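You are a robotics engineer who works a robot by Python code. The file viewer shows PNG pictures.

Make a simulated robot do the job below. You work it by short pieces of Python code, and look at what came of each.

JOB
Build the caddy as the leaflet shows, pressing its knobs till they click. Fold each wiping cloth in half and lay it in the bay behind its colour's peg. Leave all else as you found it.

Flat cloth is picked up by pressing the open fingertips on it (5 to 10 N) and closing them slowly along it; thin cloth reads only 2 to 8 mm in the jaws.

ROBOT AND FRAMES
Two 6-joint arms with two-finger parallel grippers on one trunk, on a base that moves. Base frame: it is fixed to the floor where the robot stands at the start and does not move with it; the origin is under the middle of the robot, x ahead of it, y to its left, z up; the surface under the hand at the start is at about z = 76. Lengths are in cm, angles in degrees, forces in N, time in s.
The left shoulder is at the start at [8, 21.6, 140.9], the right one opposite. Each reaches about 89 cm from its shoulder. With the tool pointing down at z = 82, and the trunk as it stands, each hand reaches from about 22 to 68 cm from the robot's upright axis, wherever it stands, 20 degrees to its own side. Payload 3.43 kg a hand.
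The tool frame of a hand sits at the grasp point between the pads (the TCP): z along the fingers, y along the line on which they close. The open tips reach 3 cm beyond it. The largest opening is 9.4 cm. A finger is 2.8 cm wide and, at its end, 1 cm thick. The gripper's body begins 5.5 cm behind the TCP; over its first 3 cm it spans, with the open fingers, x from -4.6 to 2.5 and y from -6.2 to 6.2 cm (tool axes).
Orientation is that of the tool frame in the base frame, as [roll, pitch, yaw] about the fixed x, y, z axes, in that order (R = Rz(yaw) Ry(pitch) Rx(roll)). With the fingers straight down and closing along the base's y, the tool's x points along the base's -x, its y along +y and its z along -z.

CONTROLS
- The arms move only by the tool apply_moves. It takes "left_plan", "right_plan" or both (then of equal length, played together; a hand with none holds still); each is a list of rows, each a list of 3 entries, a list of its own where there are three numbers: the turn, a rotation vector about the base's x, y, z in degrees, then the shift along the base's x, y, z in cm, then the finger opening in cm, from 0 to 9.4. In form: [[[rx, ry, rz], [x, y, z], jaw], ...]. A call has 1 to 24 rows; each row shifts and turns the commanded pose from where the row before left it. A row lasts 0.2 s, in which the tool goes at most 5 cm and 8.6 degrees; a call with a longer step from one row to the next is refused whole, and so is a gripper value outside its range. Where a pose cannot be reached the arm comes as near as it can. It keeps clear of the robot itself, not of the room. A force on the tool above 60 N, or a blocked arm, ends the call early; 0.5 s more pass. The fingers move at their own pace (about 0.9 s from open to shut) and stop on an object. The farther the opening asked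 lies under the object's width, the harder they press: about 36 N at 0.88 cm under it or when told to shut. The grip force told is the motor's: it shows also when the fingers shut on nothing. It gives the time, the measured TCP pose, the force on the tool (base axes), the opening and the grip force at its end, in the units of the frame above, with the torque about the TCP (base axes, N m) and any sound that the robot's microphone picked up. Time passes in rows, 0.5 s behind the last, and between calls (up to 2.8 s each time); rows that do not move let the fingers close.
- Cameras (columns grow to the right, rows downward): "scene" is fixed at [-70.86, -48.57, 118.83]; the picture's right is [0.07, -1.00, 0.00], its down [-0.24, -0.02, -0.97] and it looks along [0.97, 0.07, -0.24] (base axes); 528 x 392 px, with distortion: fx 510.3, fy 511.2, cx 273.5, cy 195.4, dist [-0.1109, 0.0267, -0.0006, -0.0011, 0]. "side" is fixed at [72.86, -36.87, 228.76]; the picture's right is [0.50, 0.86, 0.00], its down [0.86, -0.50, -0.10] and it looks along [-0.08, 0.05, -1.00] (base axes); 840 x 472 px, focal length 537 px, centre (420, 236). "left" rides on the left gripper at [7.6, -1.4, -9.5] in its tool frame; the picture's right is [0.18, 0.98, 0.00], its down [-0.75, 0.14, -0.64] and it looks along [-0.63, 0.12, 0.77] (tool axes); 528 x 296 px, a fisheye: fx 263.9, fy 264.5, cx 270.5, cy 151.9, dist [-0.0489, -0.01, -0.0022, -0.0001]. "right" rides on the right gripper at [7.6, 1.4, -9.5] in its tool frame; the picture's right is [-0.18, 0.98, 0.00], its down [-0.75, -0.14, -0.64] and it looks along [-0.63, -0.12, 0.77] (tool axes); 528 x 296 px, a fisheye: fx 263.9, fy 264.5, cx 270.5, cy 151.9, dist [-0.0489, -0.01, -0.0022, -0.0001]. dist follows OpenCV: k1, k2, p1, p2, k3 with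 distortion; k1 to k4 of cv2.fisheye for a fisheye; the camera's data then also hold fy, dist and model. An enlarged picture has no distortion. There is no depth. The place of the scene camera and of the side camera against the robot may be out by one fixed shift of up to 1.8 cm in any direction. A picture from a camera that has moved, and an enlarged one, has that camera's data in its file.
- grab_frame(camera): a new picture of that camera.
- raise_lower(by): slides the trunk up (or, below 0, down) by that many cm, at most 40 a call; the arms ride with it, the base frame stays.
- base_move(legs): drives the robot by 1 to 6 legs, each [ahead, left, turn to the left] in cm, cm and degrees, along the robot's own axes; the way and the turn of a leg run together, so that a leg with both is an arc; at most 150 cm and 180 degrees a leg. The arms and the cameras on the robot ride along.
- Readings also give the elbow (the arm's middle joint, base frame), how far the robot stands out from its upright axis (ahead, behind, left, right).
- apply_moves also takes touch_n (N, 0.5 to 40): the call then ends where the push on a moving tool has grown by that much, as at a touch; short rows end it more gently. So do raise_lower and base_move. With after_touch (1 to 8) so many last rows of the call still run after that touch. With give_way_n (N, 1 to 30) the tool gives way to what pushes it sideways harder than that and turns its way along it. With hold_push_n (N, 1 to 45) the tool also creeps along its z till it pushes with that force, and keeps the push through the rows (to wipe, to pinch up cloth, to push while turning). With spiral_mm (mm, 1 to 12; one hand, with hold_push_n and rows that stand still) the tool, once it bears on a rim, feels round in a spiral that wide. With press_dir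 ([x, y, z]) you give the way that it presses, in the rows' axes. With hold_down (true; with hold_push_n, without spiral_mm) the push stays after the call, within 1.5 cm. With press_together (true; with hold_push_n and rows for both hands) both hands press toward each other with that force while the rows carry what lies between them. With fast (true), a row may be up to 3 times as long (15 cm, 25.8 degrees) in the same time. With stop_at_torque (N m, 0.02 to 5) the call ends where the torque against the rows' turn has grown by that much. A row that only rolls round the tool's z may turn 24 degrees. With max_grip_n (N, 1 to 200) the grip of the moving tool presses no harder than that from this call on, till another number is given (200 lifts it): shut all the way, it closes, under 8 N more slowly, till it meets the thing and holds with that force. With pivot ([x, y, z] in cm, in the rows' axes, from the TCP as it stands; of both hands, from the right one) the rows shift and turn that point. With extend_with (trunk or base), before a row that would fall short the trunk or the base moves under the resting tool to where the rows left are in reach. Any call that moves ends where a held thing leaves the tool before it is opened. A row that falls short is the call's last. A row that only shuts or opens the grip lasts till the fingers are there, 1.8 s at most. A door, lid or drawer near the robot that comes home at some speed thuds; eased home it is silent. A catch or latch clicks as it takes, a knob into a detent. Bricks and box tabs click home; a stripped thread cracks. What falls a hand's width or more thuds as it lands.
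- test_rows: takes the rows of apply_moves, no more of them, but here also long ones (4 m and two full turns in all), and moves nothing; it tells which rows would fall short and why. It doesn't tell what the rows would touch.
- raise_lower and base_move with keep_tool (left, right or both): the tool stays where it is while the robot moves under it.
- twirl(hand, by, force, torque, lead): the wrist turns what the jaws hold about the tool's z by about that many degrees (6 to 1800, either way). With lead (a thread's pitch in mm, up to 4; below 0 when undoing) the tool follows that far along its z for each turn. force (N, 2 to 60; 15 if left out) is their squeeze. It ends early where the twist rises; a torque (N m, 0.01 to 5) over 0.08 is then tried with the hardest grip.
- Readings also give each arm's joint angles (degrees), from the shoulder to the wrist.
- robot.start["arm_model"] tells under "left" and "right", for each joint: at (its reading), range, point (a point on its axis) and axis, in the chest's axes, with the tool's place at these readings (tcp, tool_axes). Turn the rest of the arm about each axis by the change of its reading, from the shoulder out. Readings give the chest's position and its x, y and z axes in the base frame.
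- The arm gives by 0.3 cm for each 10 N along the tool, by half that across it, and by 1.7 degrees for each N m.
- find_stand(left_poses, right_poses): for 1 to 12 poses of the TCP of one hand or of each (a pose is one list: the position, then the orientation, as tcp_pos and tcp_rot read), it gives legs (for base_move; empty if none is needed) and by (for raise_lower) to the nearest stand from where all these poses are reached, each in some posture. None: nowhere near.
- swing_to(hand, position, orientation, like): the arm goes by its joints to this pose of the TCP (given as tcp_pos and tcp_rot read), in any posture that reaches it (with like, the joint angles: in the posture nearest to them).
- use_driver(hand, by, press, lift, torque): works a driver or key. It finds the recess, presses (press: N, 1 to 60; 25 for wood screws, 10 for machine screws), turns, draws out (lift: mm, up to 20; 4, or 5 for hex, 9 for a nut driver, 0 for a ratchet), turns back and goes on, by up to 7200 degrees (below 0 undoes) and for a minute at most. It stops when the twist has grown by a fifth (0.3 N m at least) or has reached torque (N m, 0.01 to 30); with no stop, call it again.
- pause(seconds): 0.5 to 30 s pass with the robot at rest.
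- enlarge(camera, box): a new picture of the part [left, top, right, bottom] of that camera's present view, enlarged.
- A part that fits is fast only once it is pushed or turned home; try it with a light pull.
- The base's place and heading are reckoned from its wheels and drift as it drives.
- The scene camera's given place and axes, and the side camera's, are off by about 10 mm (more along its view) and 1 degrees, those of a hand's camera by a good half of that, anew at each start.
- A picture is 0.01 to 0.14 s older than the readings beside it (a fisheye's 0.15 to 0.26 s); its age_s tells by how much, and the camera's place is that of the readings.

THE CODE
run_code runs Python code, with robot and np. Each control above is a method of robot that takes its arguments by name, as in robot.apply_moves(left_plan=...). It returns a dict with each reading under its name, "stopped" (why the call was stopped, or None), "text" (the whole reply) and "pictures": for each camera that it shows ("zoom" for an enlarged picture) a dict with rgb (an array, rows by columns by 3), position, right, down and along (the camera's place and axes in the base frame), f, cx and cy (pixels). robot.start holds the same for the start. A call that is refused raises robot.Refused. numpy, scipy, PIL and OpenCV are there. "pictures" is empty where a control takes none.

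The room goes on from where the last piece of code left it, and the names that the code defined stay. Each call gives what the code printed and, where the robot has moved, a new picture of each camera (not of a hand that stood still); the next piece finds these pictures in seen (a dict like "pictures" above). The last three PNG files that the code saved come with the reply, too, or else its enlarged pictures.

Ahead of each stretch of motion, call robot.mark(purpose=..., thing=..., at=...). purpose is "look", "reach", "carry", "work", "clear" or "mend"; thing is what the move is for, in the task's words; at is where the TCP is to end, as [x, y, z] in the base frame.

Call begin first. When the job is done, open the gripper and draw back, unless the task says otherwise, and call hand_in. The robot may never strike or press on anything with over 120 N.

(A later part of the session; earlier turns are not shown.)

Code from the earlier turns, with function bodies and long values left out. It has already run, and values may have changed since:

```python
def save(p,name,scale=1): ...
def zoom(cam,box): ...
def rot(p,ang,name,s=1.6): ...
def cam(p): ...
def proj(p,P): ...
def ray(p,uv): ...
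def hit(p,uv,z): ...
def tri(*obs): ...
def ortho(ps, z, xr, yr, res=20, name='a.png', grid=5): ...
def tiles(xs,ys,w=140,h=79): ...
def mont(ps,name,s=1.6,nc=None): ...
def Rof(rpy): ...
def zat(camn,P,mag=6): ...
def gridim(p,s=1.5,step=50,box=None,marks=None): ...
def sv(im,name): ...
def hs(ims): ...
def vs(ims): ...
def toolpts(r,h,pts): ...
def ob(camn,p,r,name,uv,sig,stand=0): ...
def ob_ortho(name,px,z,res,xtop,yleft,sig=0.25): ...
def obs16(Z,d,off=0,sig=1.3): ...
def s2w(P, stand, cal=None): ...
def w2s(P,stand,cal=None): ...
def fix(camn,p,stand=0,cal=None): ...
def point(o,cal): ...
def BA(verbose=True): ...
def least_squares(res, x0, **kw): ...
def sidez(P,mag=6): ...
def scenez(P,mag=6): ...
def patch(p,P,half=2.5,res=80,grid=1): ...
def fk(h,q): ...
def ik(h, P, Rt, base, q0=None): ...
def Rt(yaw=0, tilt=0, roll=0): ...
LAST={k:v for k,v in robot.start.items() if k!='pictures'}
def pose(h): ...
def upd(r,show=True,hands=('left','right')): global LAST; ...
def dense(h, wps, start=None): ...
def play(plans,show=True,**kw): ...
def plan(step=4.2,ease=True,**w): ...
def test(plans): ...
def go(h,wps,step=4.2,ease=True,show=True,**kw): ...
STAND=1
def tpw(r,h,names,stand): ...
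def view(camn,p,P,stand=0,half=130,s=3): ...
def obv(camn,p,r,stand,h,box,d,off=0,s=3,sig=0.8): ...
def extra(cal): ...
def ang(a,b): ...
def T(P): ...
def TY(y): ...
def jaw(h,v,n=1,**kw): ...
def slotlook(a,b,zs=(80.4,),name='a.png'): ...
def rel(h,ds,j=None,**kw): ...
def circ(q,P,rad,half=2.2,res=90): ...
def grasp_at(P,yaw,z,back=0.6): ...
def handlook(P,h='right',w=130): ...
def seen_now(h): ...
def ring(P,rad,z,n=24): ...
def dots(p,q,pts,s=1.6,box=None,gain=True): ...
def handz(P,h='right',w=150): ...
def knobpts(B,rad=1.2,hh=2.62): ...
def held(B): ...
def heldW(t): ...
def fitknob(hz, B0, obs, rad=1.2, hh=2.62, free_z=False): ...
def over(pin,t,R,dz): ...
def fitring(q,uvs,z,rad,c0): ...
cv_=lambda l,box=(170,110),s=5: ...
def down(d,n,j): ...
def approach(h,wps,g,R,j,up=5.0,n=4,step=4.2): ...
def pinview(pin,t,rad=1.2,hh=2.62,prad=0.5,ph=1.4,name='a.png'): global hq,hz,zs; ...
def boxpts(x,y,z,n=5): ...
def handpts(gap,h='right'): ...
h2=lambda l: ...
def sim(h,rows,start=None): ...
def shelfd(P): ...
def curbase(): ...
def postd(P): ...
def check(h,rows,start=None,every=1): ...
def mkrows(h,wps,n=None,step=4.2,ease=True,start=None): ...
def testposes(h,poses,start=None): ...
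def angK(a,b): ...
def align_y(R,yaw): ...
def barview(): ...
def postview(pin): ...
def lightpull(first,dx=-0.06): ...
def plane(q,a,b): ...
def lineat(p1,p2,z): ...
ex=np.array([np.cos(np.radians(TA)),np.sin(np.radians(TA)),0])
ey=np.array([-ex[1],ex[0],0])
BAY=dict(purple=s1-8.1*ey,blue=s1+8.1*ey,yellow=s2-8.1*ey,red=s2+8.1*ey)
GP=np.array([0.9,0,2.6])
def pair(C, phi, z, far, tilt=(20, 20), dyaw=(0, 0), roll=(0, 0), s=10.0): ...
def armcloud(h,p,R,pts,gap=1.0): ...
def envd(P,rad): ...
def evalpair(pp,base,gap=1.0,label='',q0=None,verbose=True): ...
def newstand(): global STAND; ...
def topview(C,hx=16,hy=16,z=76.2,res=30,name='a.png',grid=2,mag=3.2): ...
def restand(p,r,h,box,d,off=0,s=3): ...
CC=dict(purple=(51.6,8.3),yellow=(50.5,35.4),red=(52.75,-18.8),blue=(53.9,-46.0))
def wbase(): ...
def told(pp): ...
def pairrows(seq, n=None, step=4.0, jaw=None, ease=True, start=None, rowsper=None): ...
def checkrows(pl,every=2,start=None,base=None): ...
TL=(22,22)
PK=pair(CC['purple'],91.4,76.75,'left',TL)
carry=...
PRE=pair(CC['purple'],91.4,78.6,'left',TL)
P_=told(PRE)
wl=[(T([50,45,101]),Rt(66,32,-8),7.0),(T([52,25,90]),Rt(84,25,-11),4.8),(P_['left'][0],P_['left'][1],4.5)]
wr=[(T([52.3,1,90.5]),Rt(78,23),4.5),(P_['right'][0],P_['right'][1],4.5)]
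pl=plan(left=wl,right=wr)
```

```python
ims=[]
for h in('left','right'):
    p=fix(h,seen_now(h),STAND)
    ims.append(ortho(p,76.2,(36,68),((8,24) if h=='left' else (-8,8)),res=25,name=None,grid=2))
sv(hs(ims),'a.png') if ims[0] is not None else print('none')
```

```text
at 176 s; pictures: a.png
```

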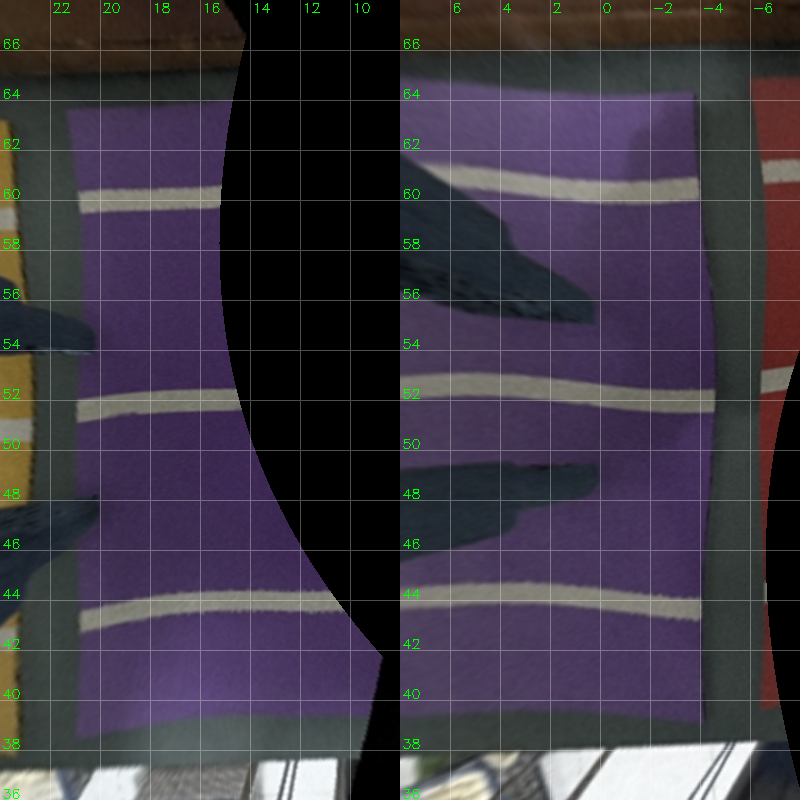

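```python
robot.mark(purpose='reach',thing='purple wiping cloth',at=[float(v) for v in told(PK)['right'][0]])
rows=[[[0,0,0],[0,0,-d],4.5] for d in (0.8,0.5,0,0,0,0,0)]
r=play({'left':rows,'right':rows},hold_push_n=8,press_dir=[0,0,-1]); print(r['text'])
```

```text
left pos [51.25, 18.15, 79.79] rot [180.0, 21.8, -88.6] F [-1.2, -0.6, 2.7] T [-0.13, -0.22, 0.25] gap 4.48 grip 0.0
right pos [51.75, -1.84, 79.41] rot [179.8, 21.8, -88.6] F [-1.3, -1.9, 7.3] T [0.11, -0.02, -0.01] gap 4.48 grip 0.0
  t 178.2 chest [11.99, 6.39, 132.98] stopped: None | left joints allow a turn about the tool's z of: [280.0, -50.0] / right joints allow a turn about the tool's z of: [250.0, -90.0]
clock: 178.2
left_tcp_pos: [51.25, 18.15, 79.79]
left_tcp_rot: [180.0, 21.8, -88.6]
left_ft_force: [-1.2, -0.6, 2.7]
left_mean force: [-1.27, -0.89, 1.78]
left_torque: [-0.13, -0.22, 0.25]
left_finger_gap: 4.48
left_finger_force: 0.0
left_joint angles: [-29.2, 0.7, 0.0, 99.6, -20.1, -110.6, 115.0]
left_elbow: [23.5, 26.0, 96.8]
right_tcp_pos: [51.75, -1.84, 79.41]
right_tcp_rot: [179.8, 21.8, -88.6]
right_ft_force: [-1.3, -1.9, 7.3]
right_mean force: [-0.75, -1.23, 3.66]
right_torque: [0.11, -0.02, -0.01]
right_finger_gap: 4.48
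right_finger_force: 0.0
right_joint angles: [-9.8, -5.1, 0.0, 105.1, 21.7, -96.3, -78.2]
right_elbow: [20.6, -15.1, 96.6]
left joints allow a turn about the tool's z of: [280.0, -50.0]
right joints allow a turn about the tool's z of: [250.0, -90.0]
trunk travel left (down, up): [-66.1, 17.9]
robot x, y, heading: [12.02, 6.18, 0.3]
stands out: [45.0, 37.0, 35.0, 35.0]
chest position: [11.99, 6.39, 132.98]
chest axes: [[1.0, 0.0046, 0.0003], [-0.0046, 1.0, -0.0001], [-0.0003, 0.0001, 1.0]]
at 178 s; pictures: scene, right, left, side
```

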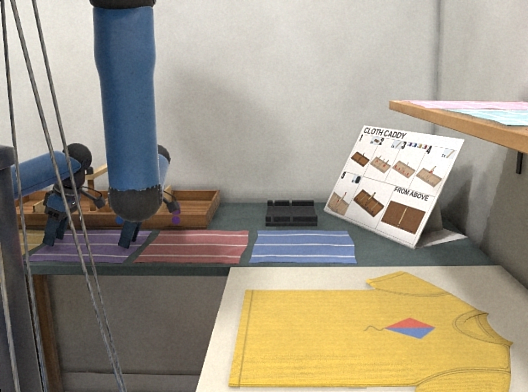

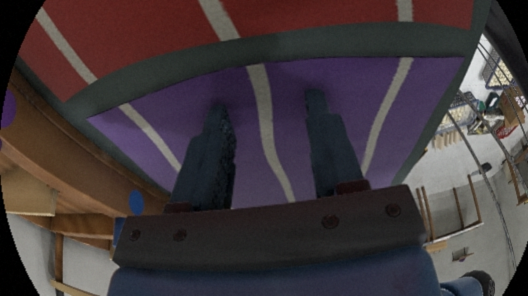

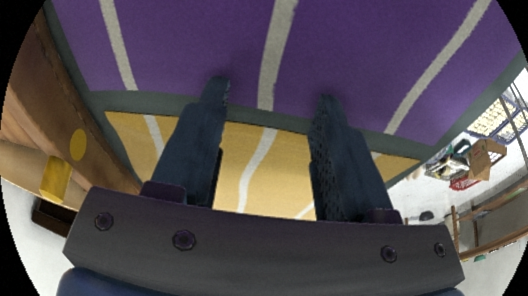

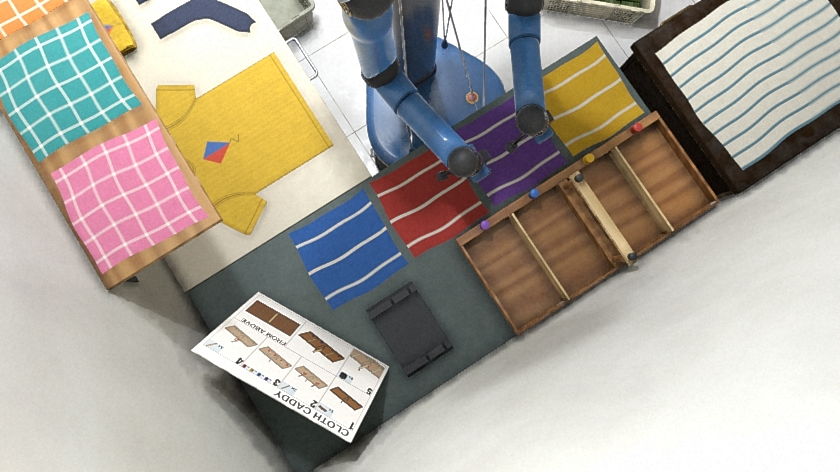

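```python
rows=[[[0,0,0],[0,0,-d],4.5] for d in (0.3,0,0,0,0)]
r=play({'left':rows},hold_push_n=9,press_dir=[0,0,-1]); print(LAST['left_mean force'],LAST['right_ft_force'],LAST['right_tcp_pos'])
```

```text
left pos [51.21, 18.16, 79.4] rot [-179.9, 21.9, -88.5] F [-0.7, 1.5, 11.6] T [-0.12, -0.04, 0.21] gap 4.48 grip 0.0
  t 179.4 chest [11.94, 6.39, 132.98] stopped: None | left joints allow a turn about the tool's z of: [280.0, -50.0]
[-0.53, 0.51, 5.76] [-0.3, -1.9, 5.8] [51.74, -1.84, 79.42]
at 179 s; pictures: scene, left, side
```

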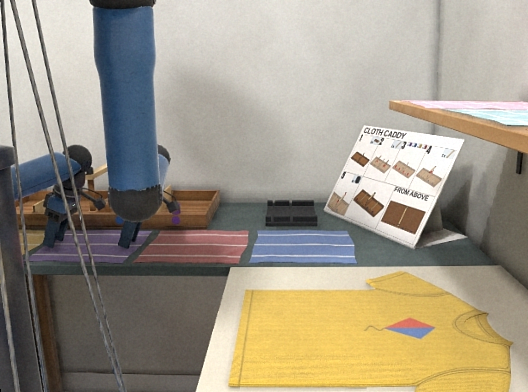

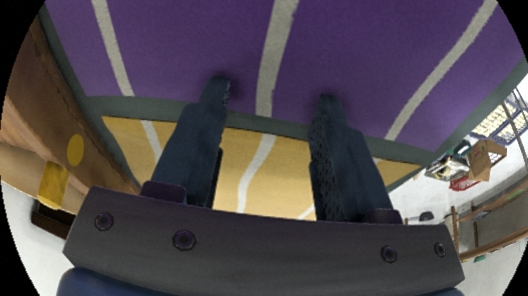

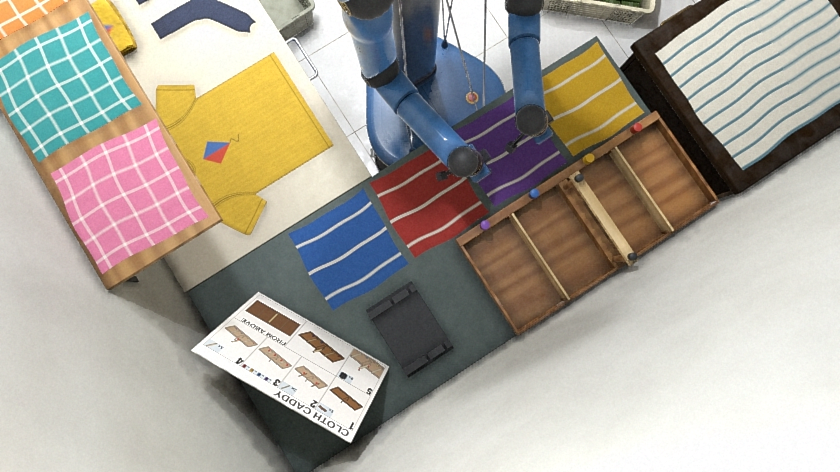

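```python
robot.mark(purpose='work',thing='purple wiping cloth',at=[float(v) for v in pose('right')[0]])
rows=[[[0,0,0],[0,0,0],j] for j in (3.9,3.3,2.7,2.1,1.5,0.0,0.0)]
r=play({'left':rows,'right':rows},hold_push_n=8,press_dir=[0,0,-1])
topview(CC['purple'],name='a.png',grid=0); sv(scenez([51.6,8.3,78],4)['rgb'],'b.png')
```

```text
left pos [51.28, 18.13, 79.41] rot [-179.6, 21.8, -88.3] F [-0.3, -2.6, 7.8] T [0.09, -0.3, 0.12] gap 0.22 grip 35.7
right pos [51.74, -1.83, 79.4] rot [-179.9, 22.2, -88.4] F [-2.9, -1.6, 8.6] T [0.1, -0.21, -0.14] gap 0.22 grip 35.6
  t 182.6 chest [11.93, 6.37, 132.97] stopped: None | left joints allow a turn about the tool's z of: [280.0, -50.0] / right joints allow a turn about the tool's z of: [250.0, -90.0]
at 183 s; pictures: scene, right, left, side, a.png, b.png
```

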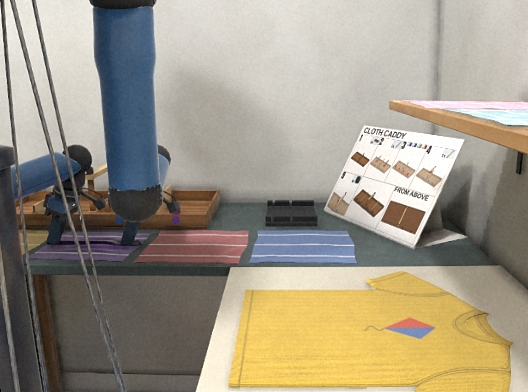

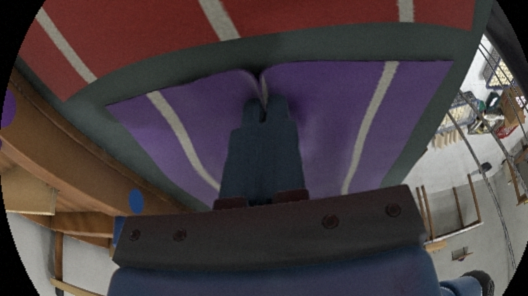

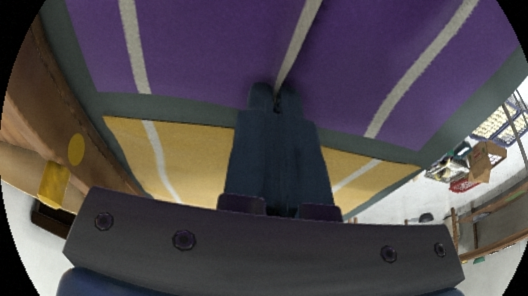

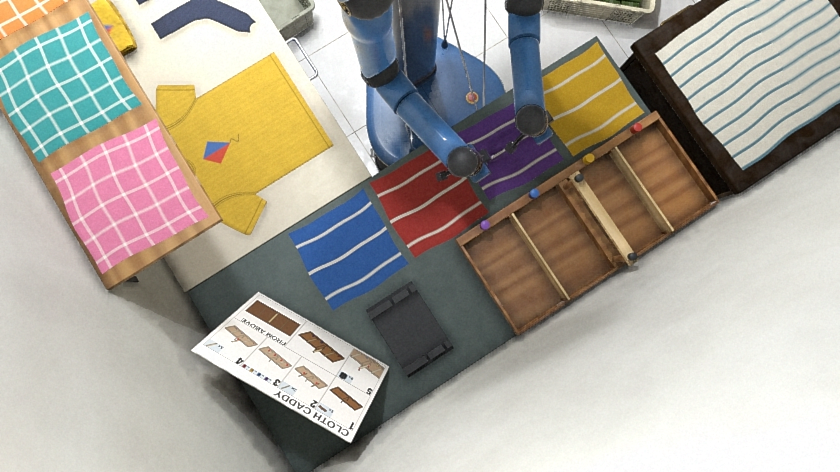

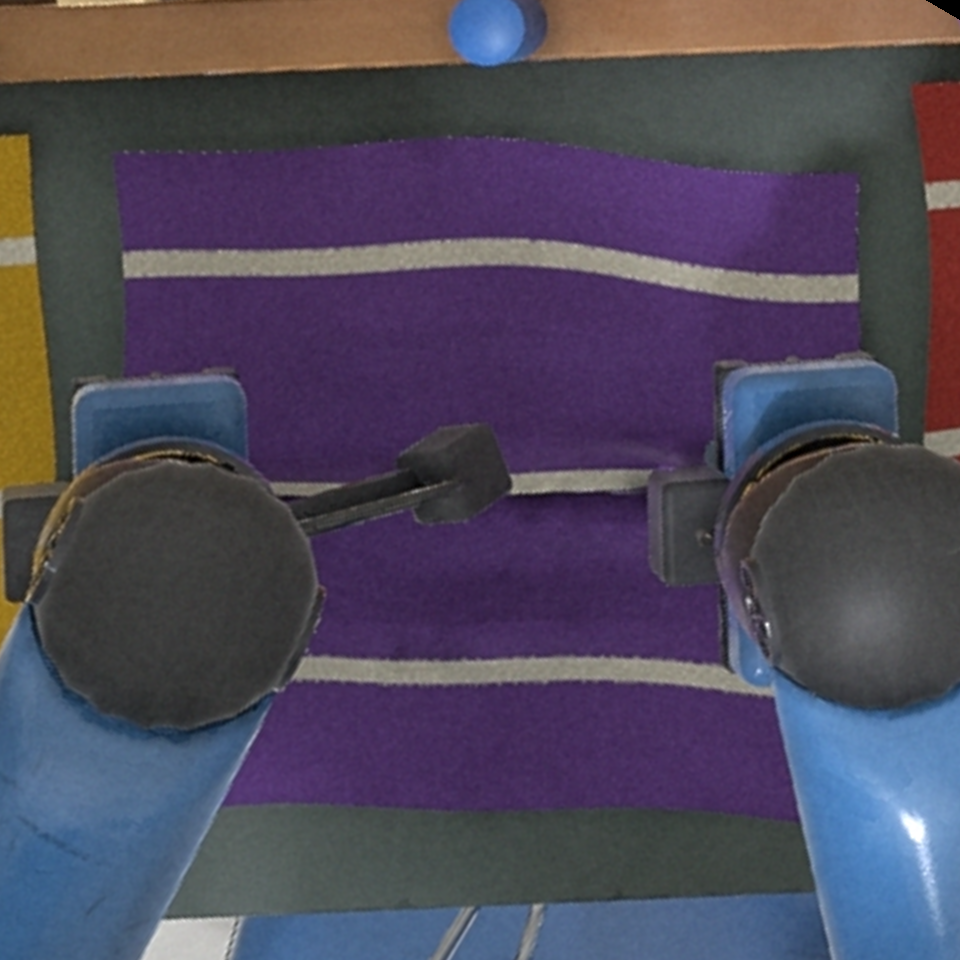

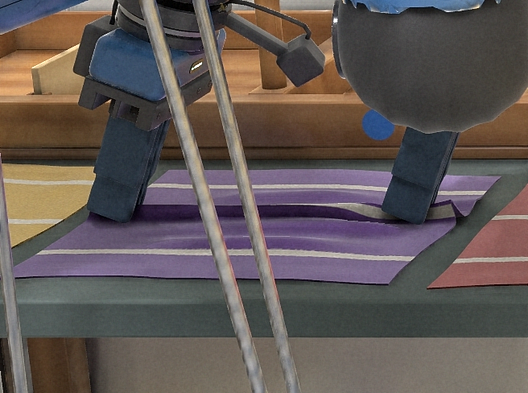

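```python
pl=pairrows(carry,step=3.2,jaw=0.0); print(len(pl['left']))
checkrows(pl,2)
S={h:sim(h,pl[h]) for h in pl}
print([round(float(np.linalg.norm((S['left'][i][0]+S['left'][i][1]@GP)-(S['right'][i][0]+S['right'][i][1]@GP))),2) for i in range(len(pl['left']))])
print(test(pl))
```

```text
23
0 L e0.0 [ -30.   -0.  104.  -21. -111.  114.] R e0.0 [-10.  -6. 110.  22. -97. -77.] arms 4.5 {}
2 L e0.0 [ -33.   -3.  117.  -27. -114.  110.] R e0.0 [-11.  -9. 124.  19. -98. -71.] arms 4.4 {}
4 L e0.0 [ -36.   -3.  125.  -31. -112.  103.] R e0.0 [-12. -12. 135.  15. -98. -65.] arms 4.3 {}
6 L e0.0 [ -36.   -0.  127.  -29. -111.   92.] R e0.0 [ -11.  -12.  139.   13. -102.  -57.] arms 4.2 {}
8 L e0.0 [ -35.    5.  124.  -26. -109.   82.] R e0.0 [  -9.  -12.  143.   11. -105.  -50.] arms 4.2 {}
10 L e0.0 [ -35.   10.  120.  -22. -106.   73.] R e0.0 [  -7.  -12.  145.    8. -108.  -43.] arms 4.4 {}
12 L e0.0 [ -35.   17.  111.  -19. -105.   64.] R e0.0 [  -4.  -10.  146.    8. -110.  -37.] arms 4.4 {}
14 L e0.0 [ -36.   25.  100.  -17. -103.   56.] R e0.0 [  -1.   -8.  144.    9. -112.  -31.] arms 4.3 {}
16 L e0.0 [-37.  33.  87. -14. -99.  47.] R e0.0 [   0.   -5.  142.    8. -114.  -24.] arms 4.4 {}
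18 L e0.0 [-37.  40.  74. -13. -92.  39.] R e0.0 [   1.   -3.  140.    6. -113.  -17.] arms 4.3 {}
20 L e0.0 [-38.  48.  58. -12. -83.  30.] R e0.0 [   0.    1.  136.    4. -113.   -9.] arms 4.1 {}
22 L e0.0 [-38.  54.  48. -11. -78.  26.] R e0.0 [  -0.    3.  133.    3. -113.   -5.] arms 4.0 {}
[19.98, 20.0, 20.0, 20.0, 20.0, 19.94, 19.85, 19.8, 19.82, 19.89, 19.99, 20.05, 20.04, 20.0, 19.96, 19.96, 20.01, 20.09, 20.1, 20.07, 20.03, 20.0, 20.0]
every row is in reach
at 183 s; pictures: scene, side
```

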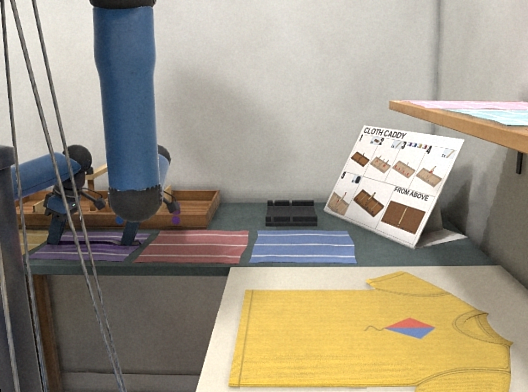

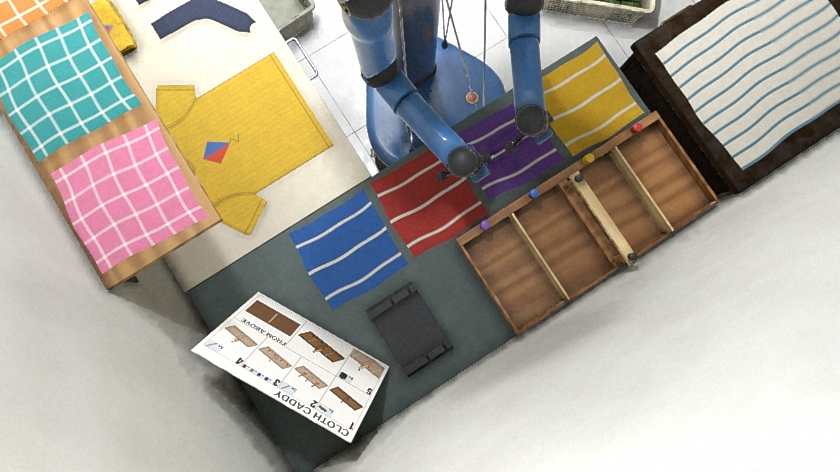

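```python
c0=CC['purple']
carry=[pair(c0,91.4,83,'left',TL,(0,0),(-8,-8)),
       pair((52.6,7.0),86,90.5,'left',(22,22),(0,0),(-21,-19)),
       pair((56.0,0.3),58,96.2,'left',(23,24),(-5,0),(-22,-17)),
       pair((62.0,-7.8),28,97.5,'left',(25,27),(-10,2),(-9,-8)),
       pair((68.9,-13.5),2.4,97.3,'left',(26,26),(-15,5),(0,0))]
pl=pairrows(carry,step=3.3,jaw=0.0); print(len(pl['left']))
checkrows(pl,2)
S={h:sim(h,pl[h]) for h in pl}
print([round(float(np.linalg.norm((S['left'][i][0]+S['left'][i][1]@GP)-(S['right'][i][0]+S['right'][i][1]@GP))),2) for i in range(len(pl['left']))])
print(test(pl))
```

```text
23
0 L e0.0 [ -30.   -0.  104.  -21. -111.  114.] R e0.0 [-10.  -6. 110.  22. -97. -77.] arms 4.5 {}
2 L e0.0 [ -33.   -3.  117.  -27. -114.  110.] R e0.0 [-11. -10. 124.  19. -98. -71.] arms 4.4 {}
4 L e0.0 [ -36.   -3.  126.  -31. -112.  103.] R e0.0 [-12. -12. 135.  15. -98. -65.] arms 4.3 {}
6 L e0.0 [ -36.   -1.  128.  -30. -111.   92.] R e0.0 [ -12.  -12.  140.   12. -101.  -57.] arms 4.2 {}
8 L e0.0 [ -35.    4.  126.  -26. -109.   82.] R e0.0 [ -11.  -12.  145.    9. -104.  -49.] arms 4.2 {}
10 L e0.0 [ -34.    9.  123.  -21. -106.   73.] R e0.2 [ -10.  -12.  147.    6. -106.  -42.] arms 4.5 {}
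12 L e0.0 [ -35.   16.  115.  -19. -105.   64.] R e0.6 [  -7.  -11.  147.    6. -108.  -36.] arms 4.6 {}
14 L e0.0 [ -36.   24.  104.  -17. -104.   55.] R e0.3 [  -3.   -9.  147.    6. -110.  -30.] arms 4.6 {}
16 L e0.0 [ -37.   32.   90.  -15. -100.   47.] R e0.0 [  -1.   -6.  146.    6. -112.  -23.] arms 4.8 {}
18 L e0.0 [-37.  40.  77. -13. -94.  38.] R e0.0 [  -0.   -3.  143.    5. -113.  -16.] arms 4.7 {}
20 L e0.0 [-38.  48.  61. -12. -85.  30.] R e0.0 [   0.    1.  138.    4. -113.   -9.] arms 4.5 {}
22 L e0.0 [-38.  54.  49. -11. -80.  25.] R e0.0 [   0.    3.  135.    4. -113.   -5.] arms 4.3 {}
[19.98, 20.0, 20.0, 20.0, 20.0, 19.94, 19.85, 19.79, 19.79, 19.87, 19.98, 20.05, 20.04, 19.99, 19.94, 19.94, 20.0, 20.1, 20.12, 20.09, 20.03, 20.0, 20.0]
right hand would fall short: row 11, 12 (row 11: joint 3 at its end (1 is at the shoulder); short by 0.4 cm and 1.0 degrees; another posture of the arm reaches the last pose; with extend_with the robot looks for a place from which the rows are in reach)
at 183 s; pictures: scene, side
```

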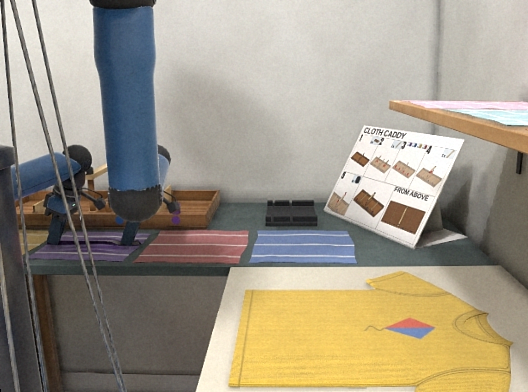

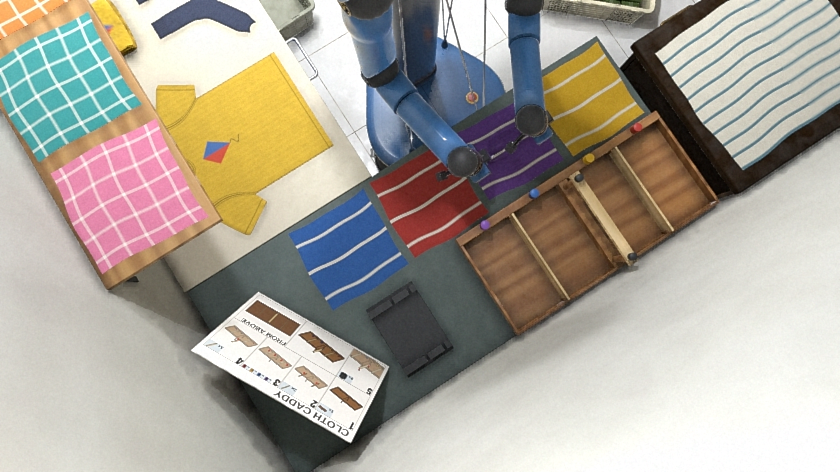

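```python
carry=[pair(c0,91.4,83,'left',TL,(0,0),(-8,-8)),
       pair((53.0,7.0),86,90.5,'left',(22,22),(0,0),(-21,-19)),
       pair((57.4,0.0),58,96.2,'left',(23,23),(-5,0),(-21,-15)),
       pair((63.2,-7.8),28,97.4,'left',(25,26),(-10,2),(-9,-7)),
       pair((68.9,-13.5),2.4,97.3,'left',(26,26),(-15,5),(0,0))]
pl=pairrows(carry,step=3.3,jaw=0.0); print(len(pl['left']))
checkrows(pl,4); t=test(pl); print(t)
if t.startswith('every') and len(pl['left'])<=24:
    robot.mark(purpose='carry',thing='purple wiping cloth',at=[float(v) for v in told(carry[-1])['right'][0]])
    r=play(pl); sv(scenez([68,-13,90],3)['rgb'],'b.png'); topview((70,-12),name='a.png',z=90,grid=0)
```

```text
23
0 L e0.0 [ -30.   -1.  104.  -21. -111.  114.] R e0.0 [-10.  -6. 110.  22. -97. -77.] arms 4.5 {}
4 L e0.0 [ -35.   -3.  125.  -31. -112.  103.] R e0.0 [-12. -12. 134.  15. -98. -65.] arms 4.3 {}
8 L e0.0 [ -34.    6.  124.  -26. -109.   82.] R e0.0 [ -10.   -9.  143.   10. -107.  -50.] arms 4.1 {}
12 L e0.0 [ -34.   19.  111.  -19. -105.   63.] R e0.0 [  -5.   -7.  145.    8. -111.  -37.] arms 4.5 {}
16 L e0.0 [-36.  34.  88. -14. -99.  47.] R e0.0 [  -1.   -4.  143.    6. -113.  -23.] arms 4.6 {}
20 L e0.0 [-38.  49.  60. -12. -85.  30.] R e0.0 [   0.    2.  137.    4. -113.   -9.] arms 4.4 {}
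22 L e0.0 [-38.  54.  49. -11. -80.  25.] R e0.0 [   0.    3.  135.    4. -113.   -5.] arms 4.3 {}
every row is in reach
left pos [78.37, -12.93, 99.77] rot [-180.0, 26.0, 167.5] F [-0.9, 1.6, 1.6] T [-0.22, 0.24, 0.01] gap 0.22 grip 35.6
right pos [58.48, -13.93, 99.74] rot [-179.9, 25.7, -172.4] F [0.9, 0.3, 0.2] T [-0.24, -0.08, -0.01] gap 0.19 grip 36.2
  t 187.8 chest [12.06, 6.37, 132.97] stopped: None | left joints allow a turn about the tool's z of: [190.0, -140.0] / right joints allow a turn about the tool's z of: [100.0, -160.0]
at 189 s; pictures: scene, right, left, side, b.png, a.png
```

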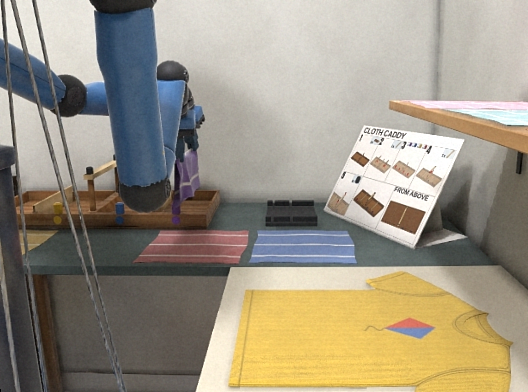

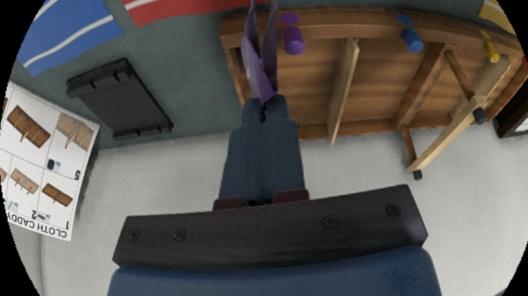

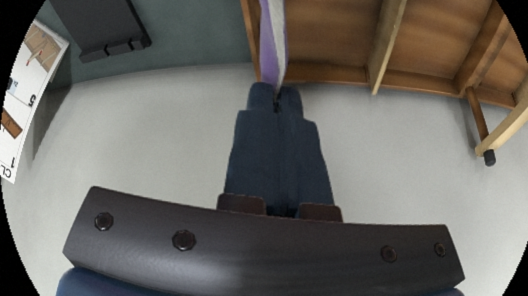

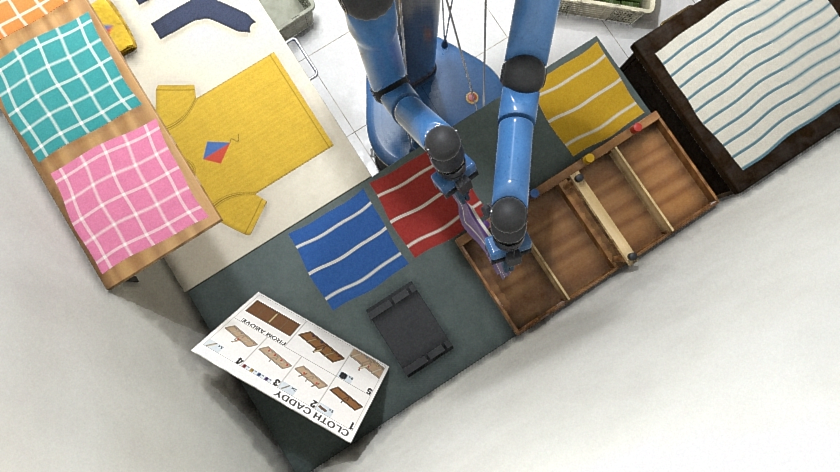

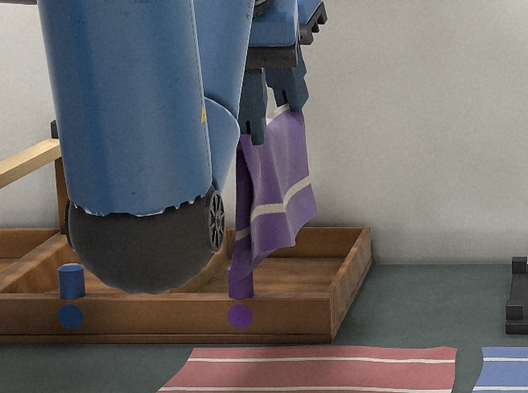

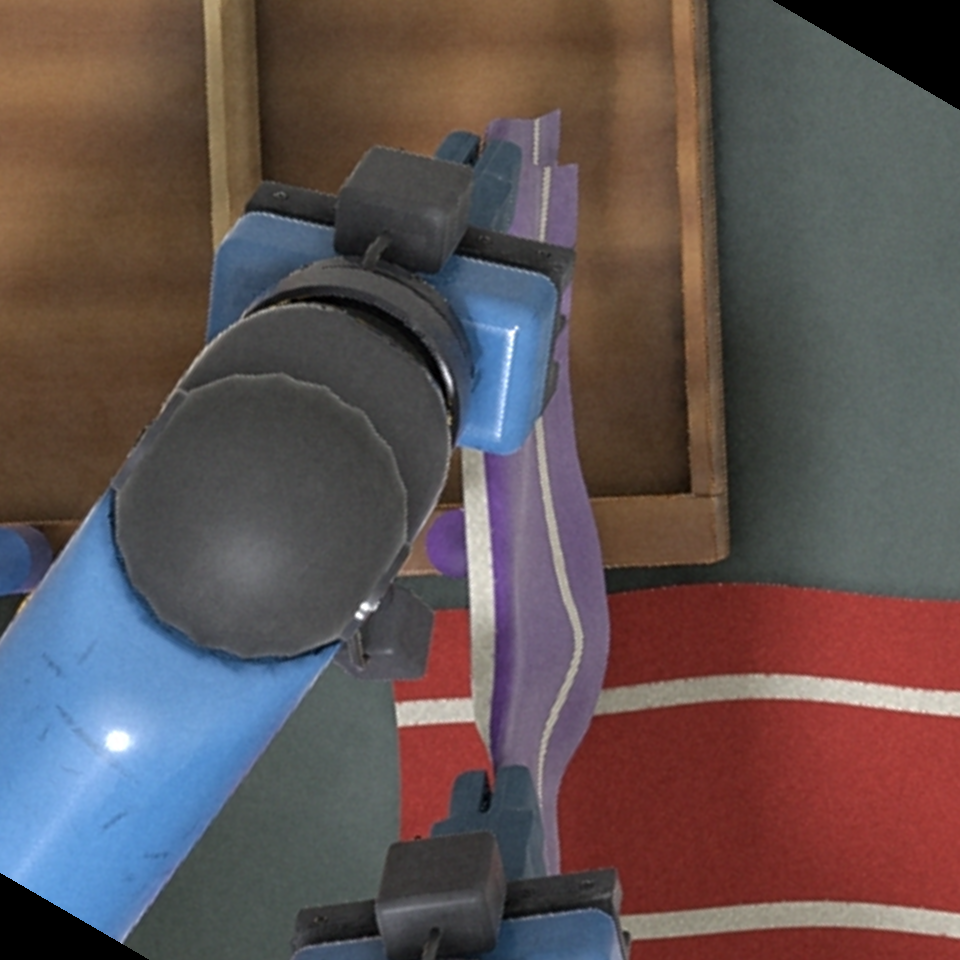

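```python
def gpw(h):
    p,R=pose(h); return s2w(p+R@GP,STAND)
print(gpw('left'),gpw('right'),wbase())
robot.mark(purpose='carry',thing='purple wiping cloth',at=[float(v) for v in pose('right')[0]+[14.2,0,0]])
r=upd(robot.base_move(legs=[[14.2,-0.1,0]])); newstand(); print(LAST['robot x, y, heading']); print(gpw('left'),gpw('right'),wbase())
```

```text
[ 78.84 -13.06  97.04] [ 58.94 -13.93  97.01] (np.float64(12.22607133453947), np.float64(6.385491762164081), np.float64(0.1995180562910175), 132.97)
left pos [92.04, -12.44, 99.9] rot [179.9, 26.1, 167.9] F [0.0, -0.3, 1.1] T [0.13, 0.13, 0.13] gap 0.22 grip 36.0
right pos [72.15, -13.56, 99.87] rot [-179.8, 25.9, -172.0] F [0.6, 1.9, -0.4] T [-0.21, -0.01, -0.03] gap 0.19 grip 36.2
  t 190.6 chest [25.55, 6.43, 132.97] stopped: None | 
[25.7, 6.5, 0.6]
[ 92.51 -12.58  97.17] [ 72.62 -13.58  97.14] (np.float64(25.716129971236345), np.float64(6.43041367752928), np.float64(0.5605210459364294), 132.97)
at 191 s; pictures: scene, right, left, side
```

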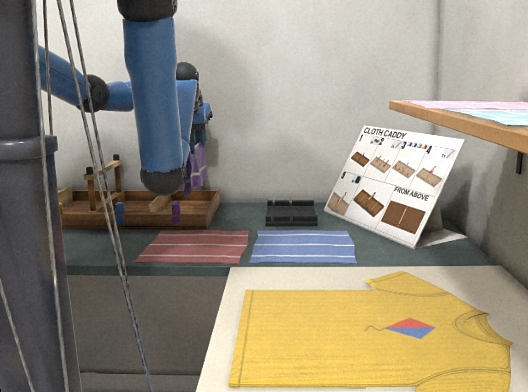

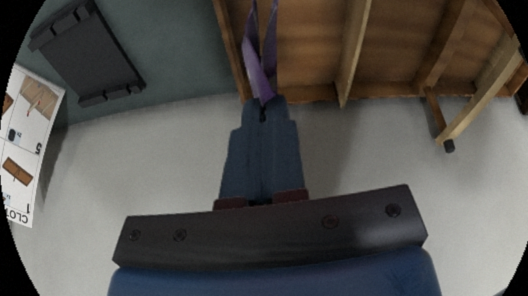

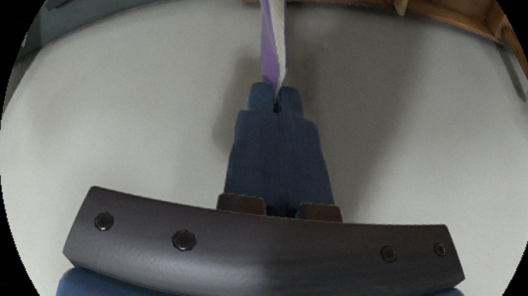

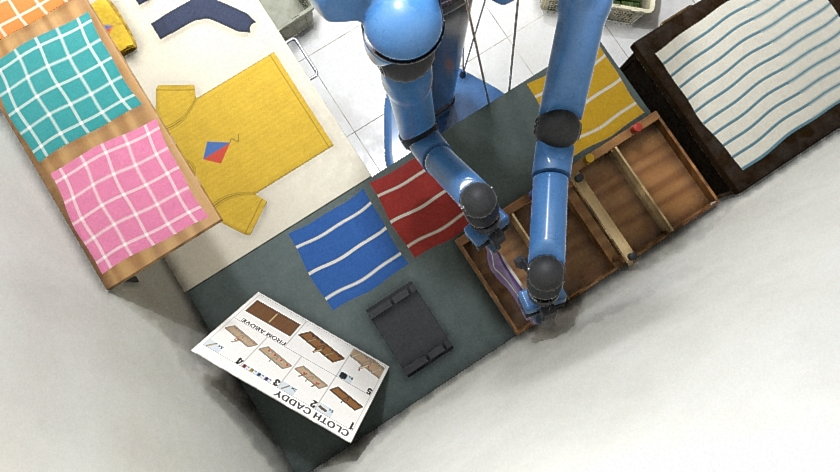

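```python
def rimcmp(C,h,hx=18,hy=12,z=80.4,res=25):
    a=ortho(fix('side',sidez([C[0],C[1],z],3.0)),z,(C[0]-hx,C[0]+hx),(C[1]-hy,C[1]+hy),res=res,name=None,grid=2)
    p=seen_now(h); p=dict(p); p['rgb']=np.clip(255*(p['rgb']/255.)**0.7,0,255).astype(np.uint8)
    b=ortho(fix(h,p,STAND),z,(C[0]-hx,C[0]+hx),(C[1]-hy,C[1]+hy),res=res,name=None,grid=2)
    return hs([a,b])
sv(rimcmp((84,-8),'right'),'a.png')
sv(zoom('right',[190,0,350,120])['rgb'],'b.png')
sv(sidez([82,-13,88],4)['rgb'],'c.png')
```

```text
at 191 s; pictures: a.png, b.png, c.png
```

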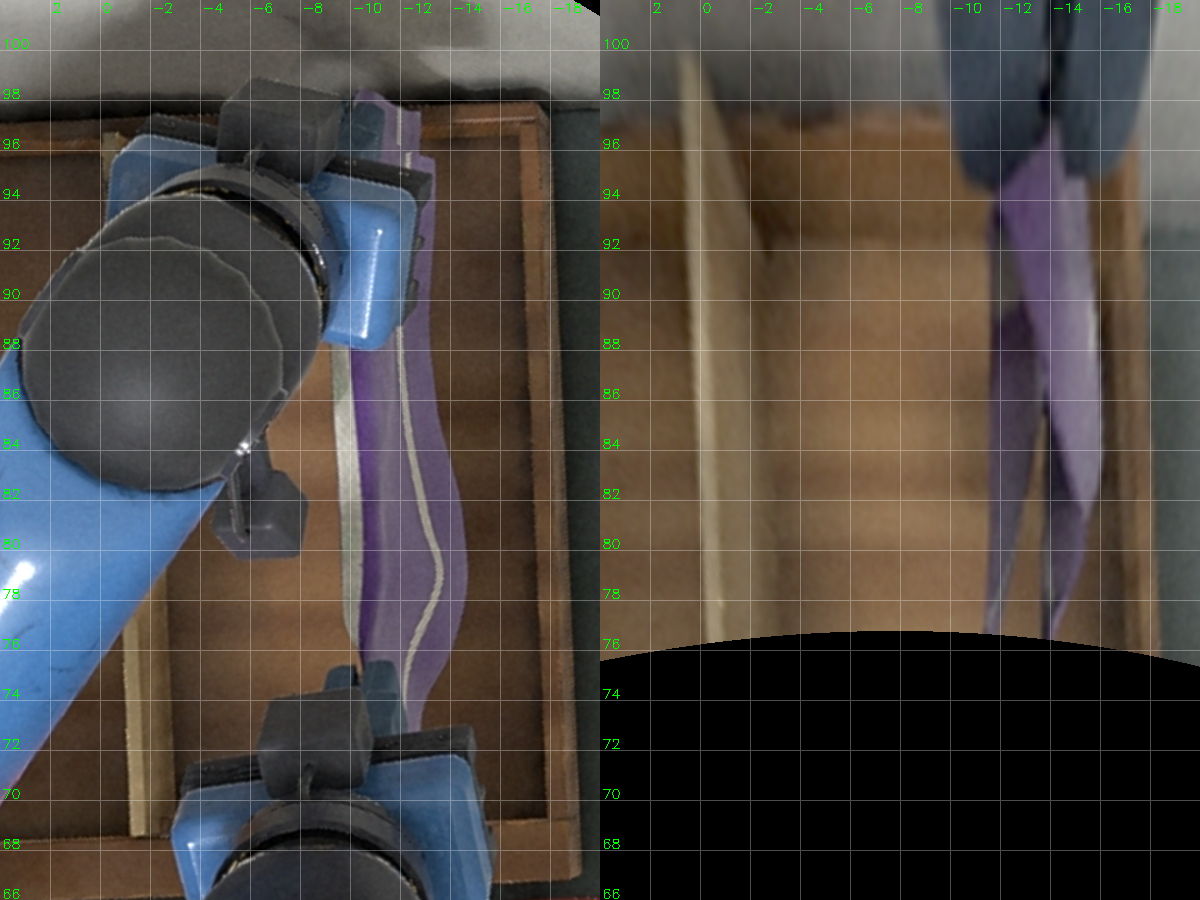

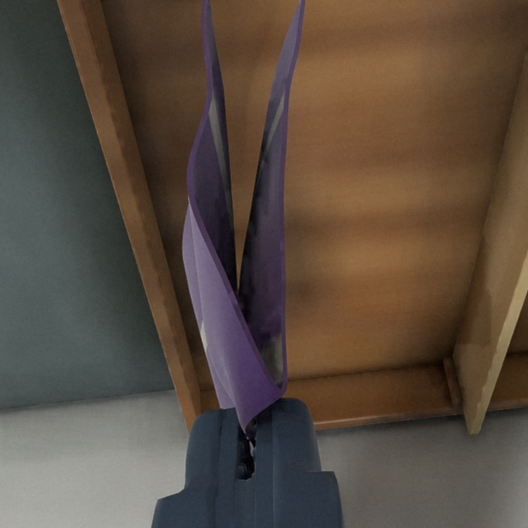

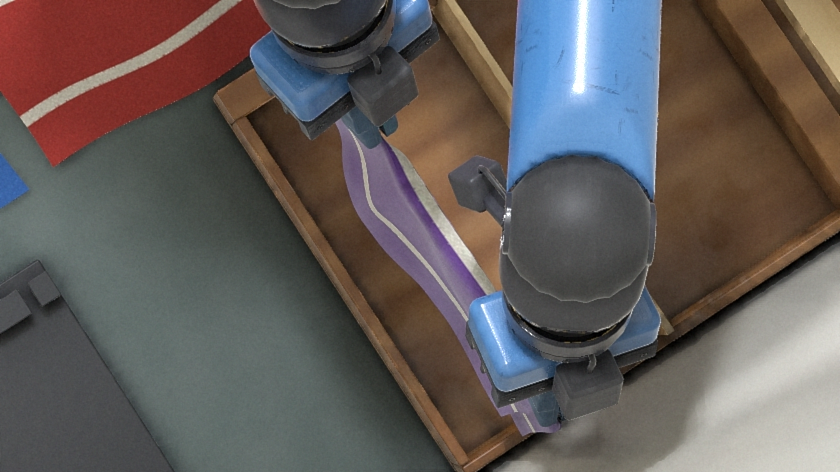

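```python
b=BAY['purple']
def laypair(b,dy,z,far,tilt,dyaw,roll=(0,0),dx=0.0):
    c=b+ey*dy+ex*dx; return pair(c[:2],2.4,z,far,tilt,dyaw,roll)
dxp=-0.55
print(((gpw('left')+gpw('right'))/2-b)@ex,((gpw('left')+gpw('right'))/2-b)@ey)
wb=wbase()
for cz in (133,130.5,128.5,126):
    print('chest',cz)
    for dy,z in((-4.5,91.5),(-6.5,89),(-4.5,86.5),(0,83),(4.5,79.3)):
        evalpair(laypair(b,dy,z,'left',(27,25),(-15,5),dx=dxp),(wb[0],wb[1],wb[2],cz),1.5,'  %.1f %.1f'%(dy,z))
```

```text
-0.47839052729436166 -3.5533990440297845
chest 133
  -4.5 91.5 L e0.0 [-39.  54.  38. -12. -68.  28.] R e0.0 [   2.   -2.  129.    4. -102.   -7.] arms 4.1 {'wall': 3.8}
  -6.5 89.0 L e0.3 [-40.  65.  12. -15. -53.  34.] R e0.0 [  5.  -4. 126.   5. -98. -10.] arms 4.1 {'wall': 3.8}
  -4.5 86.5 L e0.0 [-39.  61.  14. -15. -52.  33.] R e0.0 [  2.  -6. 123.   4. -92.  -8.] arms 4.1 {'wall': 3.8, 'peg': 4.2}
  0.0 83.0 L e0.0 [-36.  48.  34. -12. -58.  27.] R e0.0 [ -7.  -8. 118.  -0. -86.   0.] arms 4.1 {'wall': 3.8, 'rim': 3.6, 'peg': 2.3}
  4.5 79.3 L e0.0 [-32.  42.  39. -10. -56.  23.] R e0.0 [-15.  -8. 111.  -4. -79.   9.] arms 4.1 {'wall': 3.8, 'div': 0.6, 'rim': 1.9, 'peg': 1.5}
chest 130.5
  -4.5 91.5 L e0.0 [-39.  54.  43. -12. -73.  27.] R e0.0 [   2.    0.  132.    4. -107.   -7.] arms 4.1 {'wall': 3.8}
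  -6.5 89.0 L e0.0 [-40.  60.  26. -14. -62.  31.] R e0.0 [   5.   -2.  129.    5. -102.  -10.] arms 4.1 {'wall': 3.8}
  -4.5 86.5 L e0.0 [-39.  55.  31. -13. -63.  30.] R e0.0 [  2.  -4. 126.   4. -97.  -7.] arms 4.1 {'wall': 3.8, 'peg': 4.2}
  0.0 83.0 L e0.0 [-36.  47.  42. -11. -64.  25.] R e0.0 [ -7.  -7. 122.  -0. -90.   0.] arms 4.1 {'wall': 3.8, 'rim': 3.6, 'peg': 2.3}
  4.5 79.3 L e0.0 [-32.  41.  47. -10. -62.  22.] R e0.0 [-15.  -7. 115.  -4. -84.   8.] arms 4.1 {'wall': 3.8, 'div': 0.6, 'rim': 1.9, 'peg': 1.5}
chest 128.5
  -4.5 91.5 L e0.0 [-39.  54.  46. -12. -76.  26.] R e0.0 [   2.    2.  134.    4. -111.   -6.] arms 4.1 {'wall': 3.8}
  -6.5 89.0 L e0.0 [-40.  59.  32. -13. -67.  30.] R e0.0 [   5.   -0.  131.    5. -106.  -10.] arms 4.1 {'wall': 3.8}
  -4.5 86.5 L e0.0 [-39.  54.  37. -12. -67.  28.] R e0.0 [   2.   -3.  129.    4. -101.   -7.] arms 4.1 {'wall': 3.8, 'peg': 4.2}
  0.0 83.0 L e0.0 [-36.  46.  47. -11. -68.  25.] R e0.0 [ -7.  -5. 124.  -0. -94.   0.] arms 4.1 {'wall': 3.8, 'rim': 3.6, 'peg': 2.3}
  4.5 79.3 L e0.0 [-32.  40.  52.  -9. -66.  21.] R e0.0 [-15.  -6. 118.  -4. -87.   8.] arms 4.1 {'wall': 3.8, 'div': 0.6, 'rim': 1.9, 'peg': 1.5}
chest 126
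  -4.5 91.5 L e0.0 [-39.  55.  49. -12. -80.  26.] R e0.5 [   2.    5.  136.    4. -115.   -6.] arms 4.1 {'wall': 3.8}
  -6.5 89.0 L e0.0 [-40.  58.  38. -13. -72.  29.] R e0.0 [   5.    3.  134.    6. -112.   -9.] arms 4.1 {'wall': 3.8}
  -4.5 86.5 L e0.0 [-39.  54.  42. -12. -72.  27.] R e0.0 [   2.   -0.  132.    4. -106.   -7.] arms 4.1 {'wall': 3.8, 'peg': 4.2}
  0.0 83.0 L e0.0 [-36.  46.  52. -11. -73.  24.] R e0.0 [ -7.  -4. 128.  -0. -99.   0.] arms 4.1 {'wall': 3.8, 'rim': 3.6, 'peg': 2.3}
  4.5 79.3 L e0.0 [-32.  40.  57.  -9. -71.  20.] R e0.0 [-15.  -5. 122.  -4. -92.   8.] arms 4.1 {'handle': 4.7, 'wall': 3.8, 'div': 0.6, 'rim': 1.9, 'peg': 1.5}
at 191 s; pictures: none, as the robot has not moved
```

```python
robot.mark(purpose='carry',thing='purple wiping cloth',at=[float(v) for v in told(laypair(b,4.4,79.3,'left',(27,25),(-15,5),dx=dxp))['right'][0]])
r=upd(robot.raise_lower(by=-4.4)); print(gpw('left'),gpw('right'))
DR=[(-4.3,91.6),(-5.3,90.5),(-6.4,89.3),(-5.8,88.4),(-3.8,87.6),(-1.3,86.3),(1.7,83.4),(4.4,79.3)]
seq=[laypair(b,dy,z,'left',(27,25),(-15,5),dx=dxp) for dy,z in DR]
pl=pairrows(seq,n=19,jaw=0.0); checkrows(pl,6); t=robot.test_rows(left_plan=pl['left'],right_plan=pl['right'])['text']; print(t)
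if t.startswith('every'):
    r=play(pl); print(gpw('left'),gpw('right'))
    sv(sidez([82,-10,78],4)['rgb'],'c.png')
```

```text
left pos [92.26, -12.44, 95.47] rot [180.0, 26.1, 167.9] F [-2.2, 1.7, 1.6] T [-0.22, -0.17, 0.15] gap 0.22 grip 36.4
right pos [72.38, -13.57, 95.45] rot [-179.8, 25.8, -172.0] F [0.0, -0.6, 1.3] T [0.07, -0.18, -0.01] gap 0.19 grip 36.6
  t 192.3 chest [25.82, 6.44, 128.55] stopped: None | 
[ 92.73 -12.58  92.74] [ 72.84 -13.59  92.72]
0 L e0.0 [-39.  53.  49. -11. -79.  26.] R e0.0 [   1.    2.  135.    3. -112.   -6.] arms 4.1 {'wall': 3.9}
6 L e0.0 [-39.  53.  42. -12. -71.  27.] R e0.0 [   1.   -2.  131.    3. -104.   -6.] arms 4.1 {'wall': 4.0}
12 L e0.0 [-35.  44.  53. -10. -72.  23.] R e0.0 [ -9.  -5. 126.  -1. -96.   2.] arms 4.1 {'wall': 4.0, 'rim': 4.3, 'peg': 2.8}
18 L e0.0 [-33.  40.  52. -10. -66.  21.] R e0.0 [-15.  -7. 119.  -4. -87.   8.] arms 4.1 {'wall': 4.0, 'div': 1.4, 'rim': 2.1, 'peg': 1.9}
every row is in reach
left pos [91.59, -4.53, 82.0] rot [-179.8, 26.9, 167.7] F [-1.6, 0.1, 0.7] T [-0.04, -0.05, 0.16] gap 0.22 grip 35.9
right pos [71.71, -5.53, 81.99] rot [180.0, 24.8, -172.4] F [0.8, -0.5, 1.7] T [0.12, -0.11, 0.15] gap 0.19 grip 36.3
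  t 197.2 chest [25.87, 6.43, 128.55] stopped: None | left joints allow a turn about the tool's z of: [190.0, -150.0] / right joints allow a turn about the tool's z of: [160.0, -180.0]
[92.11 -4.69 79.27] [72.13 -5.55 79.25]
at 197 s; pictures: scene, right, left, side, c.png
```

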